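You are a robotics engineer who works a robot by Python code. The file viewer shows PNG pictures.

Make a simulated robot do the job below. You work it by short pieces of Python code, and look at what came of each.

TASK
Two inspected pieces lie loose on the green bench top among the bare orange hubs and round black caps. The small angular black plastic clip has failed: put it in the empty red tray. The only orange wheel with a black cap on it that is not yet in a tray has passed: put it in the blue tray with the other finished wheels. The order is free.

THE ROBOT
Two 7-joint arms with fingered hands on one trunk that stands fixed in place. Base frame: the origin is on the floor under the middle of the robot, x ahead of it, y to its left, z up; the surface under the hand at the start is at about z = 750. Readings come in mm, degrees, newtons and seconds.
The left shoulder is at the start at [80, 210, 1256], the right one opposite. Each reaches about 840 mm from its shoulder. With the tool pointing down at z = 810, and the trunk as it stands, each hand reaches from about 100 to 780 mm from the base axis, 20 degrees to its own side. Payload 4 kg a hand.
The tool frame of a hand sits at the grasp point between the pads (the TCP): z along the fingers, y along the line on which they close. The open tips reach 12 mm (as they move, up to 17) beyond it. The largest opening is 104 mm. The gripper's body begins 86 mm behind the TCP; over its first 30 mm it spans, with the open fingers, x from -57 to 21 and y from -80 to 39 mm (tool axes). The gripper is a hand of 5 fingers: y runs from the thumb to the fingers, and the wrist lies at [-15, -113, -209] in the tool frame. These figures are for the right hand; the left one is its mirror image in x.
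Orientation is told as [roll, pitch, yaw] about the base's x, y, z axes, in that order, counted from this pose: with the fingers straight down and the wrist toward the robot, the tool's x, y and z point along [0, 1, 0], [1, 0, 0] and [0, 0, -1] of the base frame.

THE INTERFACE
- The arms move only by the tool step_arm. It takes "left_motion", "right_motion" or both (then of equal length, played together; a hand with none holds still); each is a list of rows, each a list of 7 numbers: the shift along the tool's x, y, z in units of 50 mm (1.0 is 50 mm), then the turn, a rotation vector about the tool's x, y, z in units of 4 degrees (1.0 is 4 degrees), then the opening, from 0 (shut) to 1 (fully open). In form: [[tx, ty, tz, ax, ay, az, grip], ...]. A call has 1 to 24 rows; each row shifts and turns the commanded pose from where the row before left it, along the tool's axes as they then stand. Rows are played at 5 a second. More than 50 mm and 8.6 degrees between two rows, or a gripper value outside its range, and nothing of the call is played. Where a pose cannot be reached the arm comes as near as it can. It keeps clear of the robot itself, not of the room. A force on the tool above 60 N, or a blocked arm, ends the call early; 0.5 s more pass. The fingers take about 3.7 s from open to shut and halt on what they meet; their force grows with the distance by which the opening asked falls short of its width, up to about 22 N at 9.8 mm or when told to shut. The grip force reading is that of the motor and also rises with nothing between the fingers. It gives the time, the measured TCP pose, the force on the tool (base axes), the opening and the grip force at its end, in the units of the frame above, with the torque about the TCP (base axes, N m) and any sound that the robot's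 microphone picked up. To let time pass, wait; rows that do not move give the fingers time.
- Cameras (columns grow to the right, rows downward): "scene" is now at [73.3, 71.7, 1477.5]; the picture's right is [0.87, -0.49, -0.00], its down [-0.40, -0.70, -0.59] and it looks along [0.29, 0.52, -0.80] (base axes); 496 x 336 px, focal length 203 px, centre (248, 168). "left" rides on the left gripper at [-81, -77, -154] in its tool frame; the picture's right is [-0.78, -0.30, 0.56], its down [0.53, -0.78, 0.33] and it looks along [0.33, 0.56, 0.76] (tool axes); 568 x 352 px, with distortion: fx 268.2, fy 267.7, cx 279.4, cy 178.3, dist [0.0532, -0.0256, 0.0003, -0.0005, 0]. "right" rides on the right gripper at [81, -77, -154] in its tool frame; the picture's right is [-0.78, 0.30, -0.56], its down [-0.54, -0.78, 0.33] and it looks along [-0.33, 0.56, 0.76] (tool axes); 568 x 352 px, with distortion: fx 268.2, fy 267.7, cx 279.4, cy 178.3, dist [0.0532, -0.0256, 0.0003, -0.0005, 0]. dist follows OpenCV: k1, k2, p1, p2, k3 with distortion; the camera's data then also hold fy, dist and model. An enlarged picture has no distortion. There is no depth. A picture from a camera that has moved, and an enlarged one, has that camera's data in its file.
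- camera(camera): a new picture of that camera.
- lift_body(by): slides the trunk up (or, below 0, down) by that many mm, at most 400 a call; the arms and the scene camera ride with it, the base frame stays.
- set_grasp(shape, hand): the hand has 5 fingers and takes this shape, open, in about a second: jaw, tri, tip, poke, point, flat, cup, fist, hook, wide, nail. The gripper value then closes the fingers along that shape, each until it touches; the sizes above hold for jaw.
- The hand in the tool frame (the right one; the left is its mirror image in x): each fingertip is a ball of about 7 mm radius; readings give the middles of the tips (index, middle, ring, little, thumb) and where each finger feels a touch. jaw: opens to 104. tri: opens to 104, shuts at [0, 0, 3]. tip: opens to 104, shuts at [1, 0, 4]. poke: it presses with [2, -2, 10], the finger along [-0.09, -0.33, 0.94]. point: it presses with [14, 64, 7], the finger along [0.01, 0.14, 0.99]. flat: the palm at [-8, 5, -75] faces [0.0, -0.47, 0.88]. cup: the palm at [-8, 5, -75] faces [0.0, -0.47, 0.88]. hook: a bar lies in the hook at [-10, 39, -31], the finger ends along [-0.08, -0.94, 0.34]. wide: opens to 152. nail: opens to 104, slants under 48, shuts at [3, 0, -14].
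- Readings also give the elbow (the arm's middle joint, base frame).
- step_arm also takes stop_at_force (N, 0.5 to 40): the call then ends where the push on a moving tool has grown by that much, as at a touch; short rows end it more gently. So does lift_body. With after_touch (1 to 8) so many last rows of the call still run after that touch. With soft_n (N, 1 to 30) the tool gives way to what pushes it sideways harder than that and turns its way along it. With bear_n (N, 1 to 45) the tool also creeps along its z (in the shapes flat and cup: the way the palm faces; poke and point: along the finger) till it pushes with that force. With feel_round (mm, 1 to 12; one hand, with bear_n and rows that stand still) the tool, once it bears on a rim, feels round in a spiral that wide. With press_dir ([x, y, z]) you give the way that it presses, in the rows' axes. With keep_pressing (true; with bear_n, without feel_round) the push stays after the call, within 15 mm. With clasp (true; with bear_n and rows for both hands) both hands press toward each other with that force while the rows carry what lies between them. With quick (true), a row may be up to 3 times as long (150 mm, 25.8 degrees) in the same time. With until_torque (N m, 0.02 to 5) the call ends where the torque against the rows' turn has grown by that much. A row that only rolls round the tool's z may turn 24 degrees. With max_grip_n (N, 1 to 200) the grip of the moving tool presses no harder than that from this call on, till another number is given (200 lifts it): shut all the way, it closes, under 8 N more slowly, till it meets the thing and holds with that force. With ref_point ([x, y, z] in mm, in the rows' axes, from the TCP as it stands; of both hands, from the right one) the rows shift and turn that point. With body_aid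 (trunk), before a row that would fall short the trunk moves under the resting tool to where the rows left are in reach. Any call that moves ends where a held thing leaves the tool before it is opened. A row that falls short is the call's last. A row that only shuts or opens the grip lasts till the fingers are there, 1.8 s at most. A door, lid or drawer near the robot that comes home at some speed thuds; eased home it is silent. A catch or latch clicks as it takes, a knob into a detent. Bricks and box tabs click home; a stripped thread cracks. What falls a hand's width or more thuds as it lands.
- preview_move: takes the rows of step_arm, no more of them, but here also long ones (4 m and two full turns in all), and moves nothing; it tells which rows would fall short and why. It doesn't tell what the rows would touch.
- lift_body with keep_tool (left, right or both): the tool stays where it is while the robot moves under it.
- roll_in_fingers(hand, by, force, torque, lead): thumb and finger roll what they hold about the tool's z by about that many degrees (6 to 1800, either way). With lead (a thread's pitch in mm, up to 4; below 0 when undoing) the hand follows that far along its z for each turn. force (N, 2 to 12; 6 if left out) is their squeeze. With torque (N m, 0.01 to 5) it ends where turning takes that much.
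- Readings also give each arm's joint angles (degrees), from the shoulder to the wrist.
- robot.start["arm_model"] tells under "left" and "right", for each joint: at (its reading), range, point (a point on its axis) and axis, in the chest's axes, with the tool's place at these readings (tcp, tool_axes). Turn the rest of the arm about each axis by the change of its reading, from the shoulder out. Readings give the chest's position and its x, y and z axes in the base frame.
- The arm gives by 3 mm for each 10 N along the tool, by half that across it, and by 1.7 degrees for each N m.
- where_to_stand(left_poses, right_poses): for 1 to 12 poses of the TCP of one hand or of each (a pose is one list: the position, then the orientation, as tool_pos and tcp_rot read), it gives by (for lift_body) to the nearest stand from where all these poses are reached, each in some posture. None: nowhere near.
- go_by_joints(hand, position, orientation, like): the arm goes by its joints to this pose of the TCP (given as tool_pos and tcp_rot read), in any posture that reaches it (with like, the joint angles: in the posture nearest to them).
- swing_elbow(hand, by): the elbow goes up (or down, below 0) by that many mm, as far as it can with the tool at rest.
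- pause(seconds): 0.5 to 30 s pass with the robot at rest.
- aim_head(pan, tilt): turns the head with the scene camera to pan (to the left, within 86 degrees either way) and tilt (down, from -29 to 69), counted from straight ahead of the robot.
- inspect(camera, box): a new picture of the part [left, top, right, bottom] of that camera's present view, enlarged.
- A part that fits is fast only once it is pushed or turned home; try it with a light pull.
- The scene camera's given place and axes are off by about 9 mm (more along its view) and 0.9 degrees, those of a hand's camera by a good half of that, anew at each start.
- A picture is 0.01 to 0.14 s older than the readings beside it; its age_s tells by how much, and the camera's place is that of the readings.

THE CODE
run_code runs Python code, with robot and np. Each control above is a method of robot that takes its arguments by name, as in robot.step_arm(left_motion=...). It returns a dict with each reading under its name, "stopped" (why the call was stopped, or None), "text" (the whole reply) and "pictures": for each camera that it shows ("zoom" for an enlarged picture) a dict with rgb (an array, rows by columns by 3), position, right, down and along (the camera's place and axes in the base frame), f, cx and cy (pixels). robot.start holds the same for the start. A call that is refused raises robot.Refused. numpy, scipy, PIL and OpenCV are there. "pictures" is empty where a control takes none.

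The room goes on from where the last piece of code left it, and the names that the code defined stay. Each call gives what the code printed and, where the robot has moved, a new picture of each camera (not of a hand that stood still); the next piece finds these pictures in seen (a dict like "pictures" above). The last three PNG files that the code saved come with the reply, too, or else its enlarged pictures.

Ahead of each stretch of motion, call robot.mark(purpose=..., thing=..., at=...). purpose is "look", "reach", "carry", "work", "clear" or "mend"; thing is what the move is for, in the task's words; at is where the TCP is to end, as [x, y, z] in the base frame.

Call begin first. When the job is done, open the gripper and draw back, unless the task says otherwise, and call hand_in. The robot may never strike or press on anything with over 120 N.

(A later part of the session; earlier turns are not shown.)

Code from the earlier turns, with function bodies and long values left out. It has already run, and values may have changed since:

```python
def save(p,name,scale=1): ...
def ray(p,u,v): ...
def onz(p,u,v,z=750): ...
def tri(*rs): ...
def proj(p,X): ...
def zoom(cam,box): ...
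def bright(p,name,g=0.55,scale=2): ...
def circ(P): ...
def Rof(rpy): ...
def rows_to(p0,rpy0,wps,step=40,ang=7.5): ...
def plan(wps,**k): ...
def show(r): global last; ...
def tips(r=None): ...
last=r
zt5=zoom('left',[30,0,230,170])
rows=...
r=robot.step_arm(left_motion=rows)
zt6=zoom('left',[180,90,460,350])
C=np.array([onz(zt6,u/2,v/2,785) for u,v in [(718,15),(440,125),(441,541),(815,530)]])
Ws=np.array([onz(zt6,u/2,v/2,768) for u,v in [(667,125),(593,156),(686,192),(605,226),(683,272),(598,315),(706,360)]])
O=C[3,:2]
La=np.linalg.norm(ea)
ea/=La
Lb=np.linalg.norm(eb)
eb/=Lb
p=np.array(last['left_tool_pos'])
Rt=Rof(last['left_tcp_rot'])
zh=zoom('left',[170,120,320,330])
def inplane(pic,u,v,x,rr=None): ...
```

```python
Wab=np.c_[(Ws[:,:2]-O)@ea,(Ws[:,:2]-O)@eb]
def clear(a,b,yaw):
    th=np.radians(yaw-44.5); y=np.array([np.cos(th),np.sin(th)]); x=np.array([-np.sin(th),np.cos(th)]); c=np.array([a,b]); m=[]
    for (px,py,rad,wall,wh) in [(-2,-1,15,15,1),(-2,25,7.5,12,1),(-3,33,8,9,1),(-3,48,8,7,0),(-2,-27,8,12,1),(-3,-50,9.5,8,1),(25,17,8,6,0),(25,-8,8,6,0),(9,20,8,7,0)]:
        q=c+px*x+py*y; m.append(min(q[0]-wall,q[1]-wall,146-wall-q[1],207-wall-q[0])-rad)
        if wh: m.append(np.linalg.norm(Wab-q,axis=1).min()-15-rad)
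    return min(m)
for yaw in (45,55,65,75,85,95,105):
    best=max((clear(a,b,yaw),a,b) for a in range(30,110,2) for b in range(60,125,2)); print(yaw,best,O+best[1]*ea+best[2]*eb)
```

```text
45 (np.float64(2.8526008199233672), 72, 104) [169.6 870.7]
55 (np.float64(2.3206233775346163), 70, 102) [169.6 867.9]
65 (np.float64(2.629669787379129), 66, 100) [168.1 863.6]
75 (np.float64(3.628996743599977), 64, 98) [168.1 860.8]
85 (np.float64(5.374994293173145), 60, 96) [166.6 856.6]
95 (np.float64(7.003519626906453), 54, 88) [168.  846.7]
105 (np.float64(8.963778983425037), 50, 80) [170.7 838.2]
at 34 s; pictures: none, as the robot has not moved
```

```python
for yaw in (105,110,115,125,135):
    best=max((clear(a,b,yaw),a,b) for a in range(30,110,1) for b in range(60,125,1)); T=O+best[1]*ea+best[2]*eb; print(yaw,best,T)
    print(robot.preview_move(left_motion=plan([([T[0],T[1],900],[0,0,yaw],0),([T[0],T[1],845],[0,0,yaw],0)]))['text'][:200])
```

```text
105 (np.float64(9.301719120674768), 49, 81) [169.3 838.2]
every row is in reach
left fingertips at the last pose, as now bent (base frame): [[164.0, 857.0, 859.0], [159.0, 834.0, 904.0], [144.0, 827.0, 910.0], [133.0, 823.0, 915.0], [174.0, 818.0, 861.0]]
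110 (np.float64(7.957762315147306), 49, 80) [170.  837.5]
every row is in reach
left fingertips at the last pose, as now bent (base frame): [[163.0, 856.0, 860.0], [160.0, 832.0, 905.0], [146.0, 824.0, 911.0], [135.0, 819.0, 916.0], [176.0, 818.0, 861.0]]
115 (np.float64(6.024763227925845), 47, 74) [172.8 831.8]
every row is in reach
left fingertips at the last pose, as now bent (base frame): [[165.0, 850.0, 860.0], [163.0, 826.0, 905.0], [150.0, 817.0, 911.0], [140.0, 811.0, 916.0], [181.0, 813.0, 861.0]]
125 (np.float64(2.9075437342716803), 43, 71) [172.  826.9]
every row is in reach
left fingertips at the last pose, as now bent (base frame): [[161.0, 844.0, 859.0], [164.0, 820.0, 904.0], [152.0, 809.0, 910.0], [143.0, 801.0, 915.0], [183.0, 810.0, 861.0]]
135 (np.float64(-0.14739918007663988), 39, 68) [171.3 821.9]
every row is in reach
left fingertips at the last pose, as now bent (base frame): [[157.0, 837.0, 859.0], [164.0, 814.0, 904.0], [155.0, 801.0, 910.0], [147.0, 791.0, 915.0], [185.0, 808.0, 860.0]]
at 34 s; pictures: scene
```

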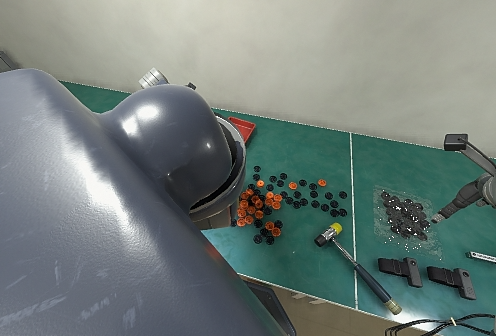

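```python
robot.mark(purpose='carry',thing='orange wheel with a black cap',at=[170,840,748])
r=robot.step_arm(left_motion=plan([([170,840,887],[0,0,103],0,6)])); show(r)
assert r['stopped'] is None
r=robot.lift_body(by=-100); show(r); print(r['right_tool_pos'],r['right_ft_force'])
zt7=zoom('left',[170,90,470,352]); bright(zt7,'a.png',g=.8)
```

```text
stopped None
clock 35.7
left_tool_pos [167.1, 839.5, 886.1]
left_tcp_rot [0.1, -0.1, 103.3]
left_ft_force [-0.5, 0.7, -0.5]
left_ft_torque [0.03, 0.02, 0.03]
left_grip_width 24.6
left_grip_force 6.4
left_shape nail
left_fingertips [[-1.9, 19.3, -14.4], [8.6, -2.2, -59.2], [25.0, -5.2, -65.3], [36.7, -5.8, -69.6], [-1.9, -21.0, -14.9]]
left_touch [[-2.7, 15.1, -14.4], None, None, None, [-1.8, -16.2, -15.5]]
left_joint angles [65.1, 56.8, 41.5, 41.5, -42.6, -54.1, 15.0]
left_elbow [196.8, 425.3, 1077.4]
left joints allow a turn about the tool's z of [60.0, -40.0]
chest position [4.6, 3.5, 1256.0]
stopped None
clock 37.4
left_tool_pos [168.8, 840.2, 787.4]
left_tcp_rot [0.0, 0.0, 103.0]
left_ft_force [0.6, 0.8, 0.1]
left_ft_torque [-0.03, 0.0, 0.02]
left_grip_width 24.6
left_grip_force 5.9
left_shape nail
left_fingertips [[-1.9, 19.3, -14.4], [8.6, -2.2, -59.2], [25.0, -5.2, -65.3], [36.7, -5.8, -69.6], [-1.9, -21.0, -14.9]]
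left_touch [[-2.9, 14.6, -13.6], None, None, None, [-2.5, -16.1, -15.1]]
left_joint angles [64.7, 57.4, 43.2, 41.6, -43.4, -54.0, 14.0]
left_elbow [194.6, 425.2, 982.6]
chest position [2.9, 2.1, 1155.8]
[568.2, 15.0, 952.8] [-0.4, 0.8, -0.7]
at 37 s; pictures: scene, right, left, a.png
```

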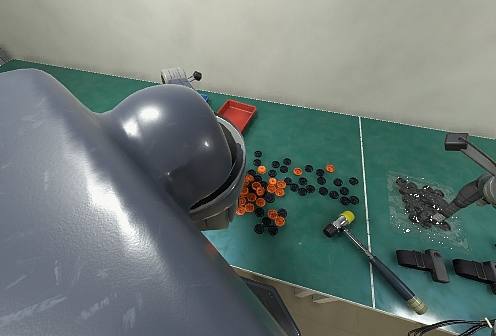

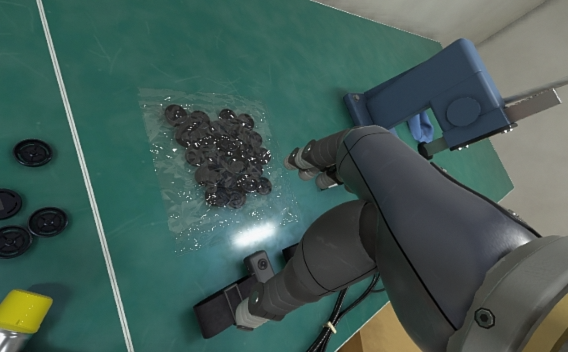

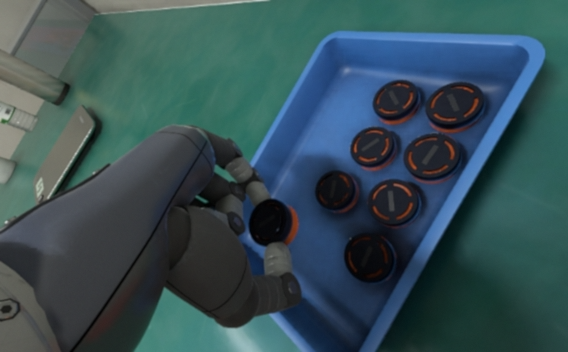

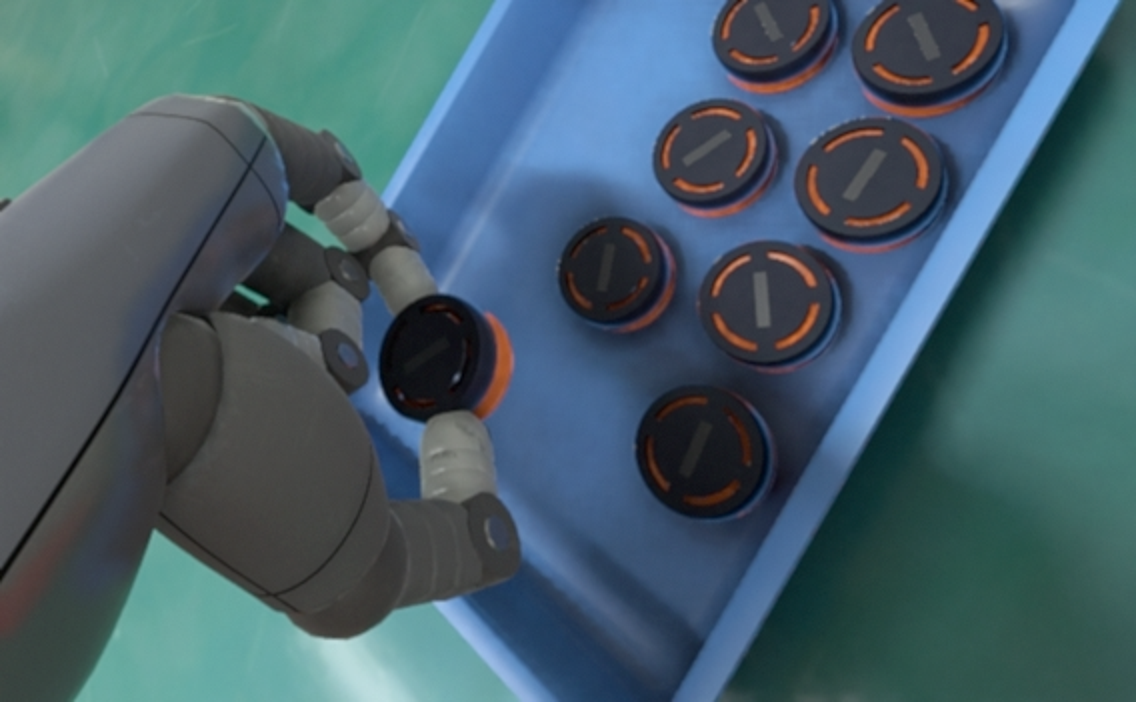

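```python
n1=onz(zt7,606/2,267/2,768); n2=onz(zt7,696/2,449/2,768); d=((n1-Ws[5])+(n2-Ws[6]))[:2]/2; print(n1,n2,d)
rim=[onz(zt7,u/2,v/2,785) for u,v in [(470,602),(550,695)]]; print('near rim inner a',[(q[:2]-O-d)@ea for q in rim])
assert np.linalg.norm(d)<8
T=np.array([170,840.3])+d
rows=plan([([T[0],T[1],741],[0,0,103],0,12)]); pv=robot.preview_move(left_motion=rows)['text']; print(pv); assert 'every row' in pv
r=robot.step_arm(left_motion=rows,stop_at_force=2); show(r); print(tips()[[0,4]])
zz=zoom('left',[200,150,380,320])
```

```text
[202.  864.3 768. ] [213.3 812.7 768. ] [-1.4  1.1]
near rim inner a [np.float64(4.914125818067358), np.float64(3.733610742757368)]
every row is in reach
left fingertips at the last pose, as now bent (base frame): [[165.0, 860.0, 755.0], [159.0, 837.0, 800.0], [144.0, 831.0, 805.0], [133.0, 827.0, 810.0], [173.0, 821.0, 756.0]]
stopped stopped in row 12 (left hand): the force on the tool changed by as much as was asked; the commanded pose now lies on the row's line, as far along as the tool got
clock 40.4
left_tool_pos [166.6, 842.7, 747.2]
left_tcp_rot [0.0, 0.0, 103.0]
left_ft_force [-1.3, 0.3, 1.6]
left_ft_torque [-0.01, 0.0, 0.01]
left_grip_width 25.7
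left_grip_force 5.5
left_shape nail
left_fingertips [[-2.3, 20.0, -14.2], [8.6, -2.2, -59.2], [25.0, -5.2, -65.3], [36.7, -5.8, -69.6], [-1.9, -21.0, -14.9]]
left_touch [[-3.2, 15.5, -14.6], None, None, None, [-0.5, -14.5, -15.3]]
left_joint angles [67.3, 56.2, 42.2, 34.2, -44.9, -47.7, 18.0]
left_elbow [183.4, 428.9, 976.4]
left joints allow a turn about the tool's z of [60.0, -30.0]
chest position [3.0, 2.2, 1155.8]
[[164.3 862.7 761.4]
 [173.2 822.7 762.1]]
at 40 s; pictures: scene, left, 123_zoom.png
```

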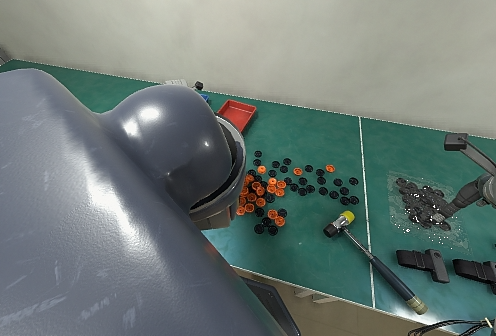

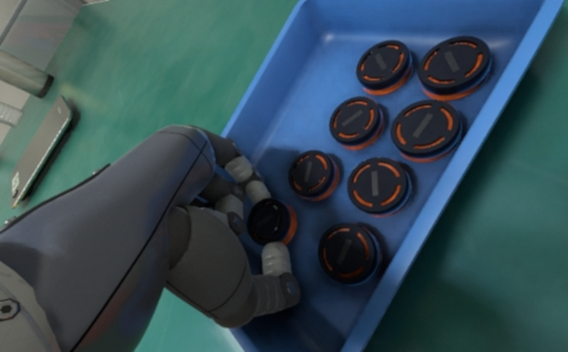

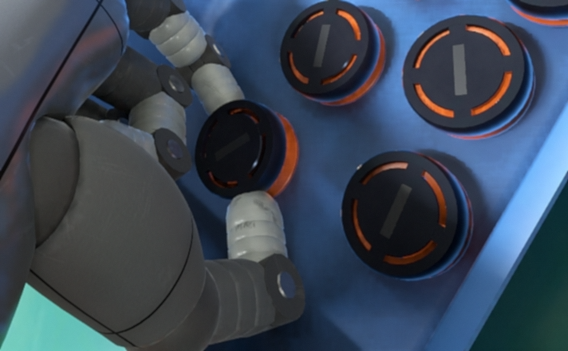

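```python
robot.mark(purpose='clear',thing='orange wheel with a black cap',at=[175,805,890])
r=robot.step_arm(left_motion=[[0,0,0,0,0,0,0.37]]+plan([([166.8,842.5,772],[0,0,103],0.37,2),([167.5,840,805],[0,0,103],0.37,1),([175,805,890],[0,0,95],0.6,4)])); show(r)
zf=zoom('left',[200,60,568,352]); zg=zoom('scene',[190,85,290,150]); zi=zoom('scene',[225,140,375,250])
```

```text
stopped None
clock 43.1
left_tool_pos [177.3, 803.3, 888.3]
left_tcp_rot [-0.2, -0.2, 94.9]
left_ft_force [-0.2, 0.1, 0.1]
left_ft_torque [-0.01, 0.01, -0.05]
left_grip_width 62.4
left_grip_force 0.0
left_shape nail
left_fingertips [[0.3, 37.8, -3.3], [8.9, -3.3, -46.8], [25.5, -7.4, -55.9], [35.8, -9.0, -62.2], [0.8, -38.8, -3.9]]
left_joint angles [58.5, 58.1, 42.2, 64.0, -34.8, -72.2, -3.5]
left_elbow [219.6, 412.8, 986.5]
left joints allow a turn about the tool's z of [90.0, -70.0]
chest position [3.1, 2.0, 1155.8]
at 43 s; pictures: scene, left, 126_zoom.png, 127_zoom.png, 128_zoom.png
```

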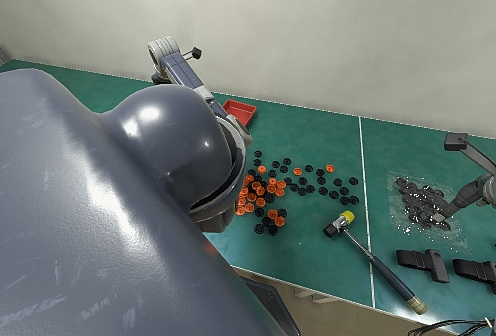

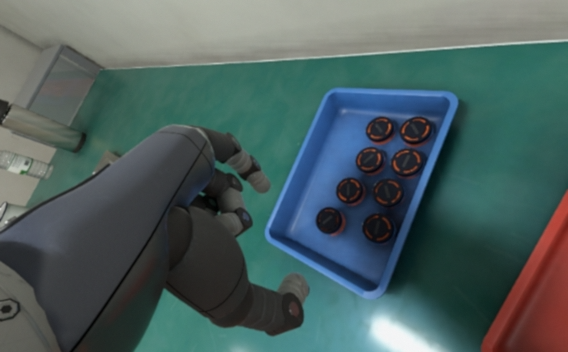

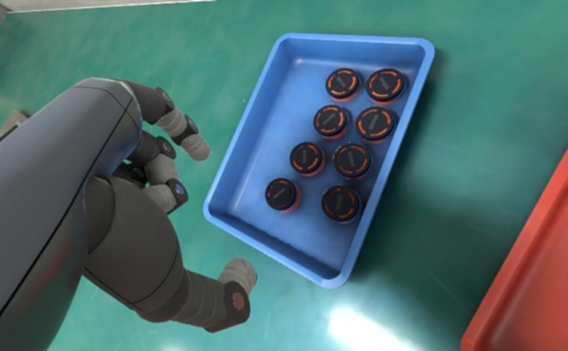

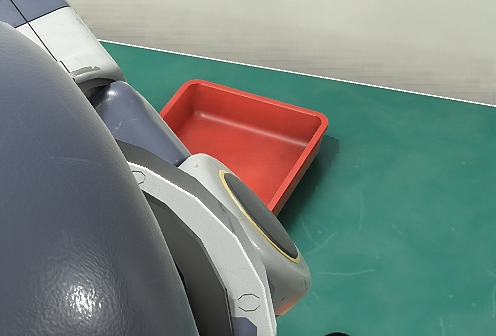

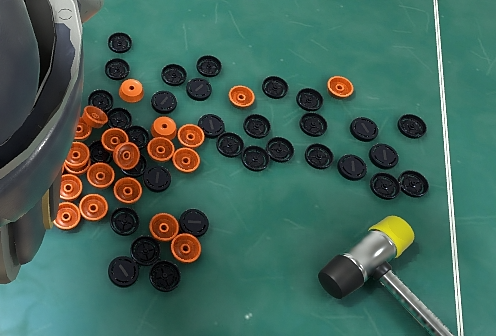

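Request:
hand_in()

```text
Handed in.
```

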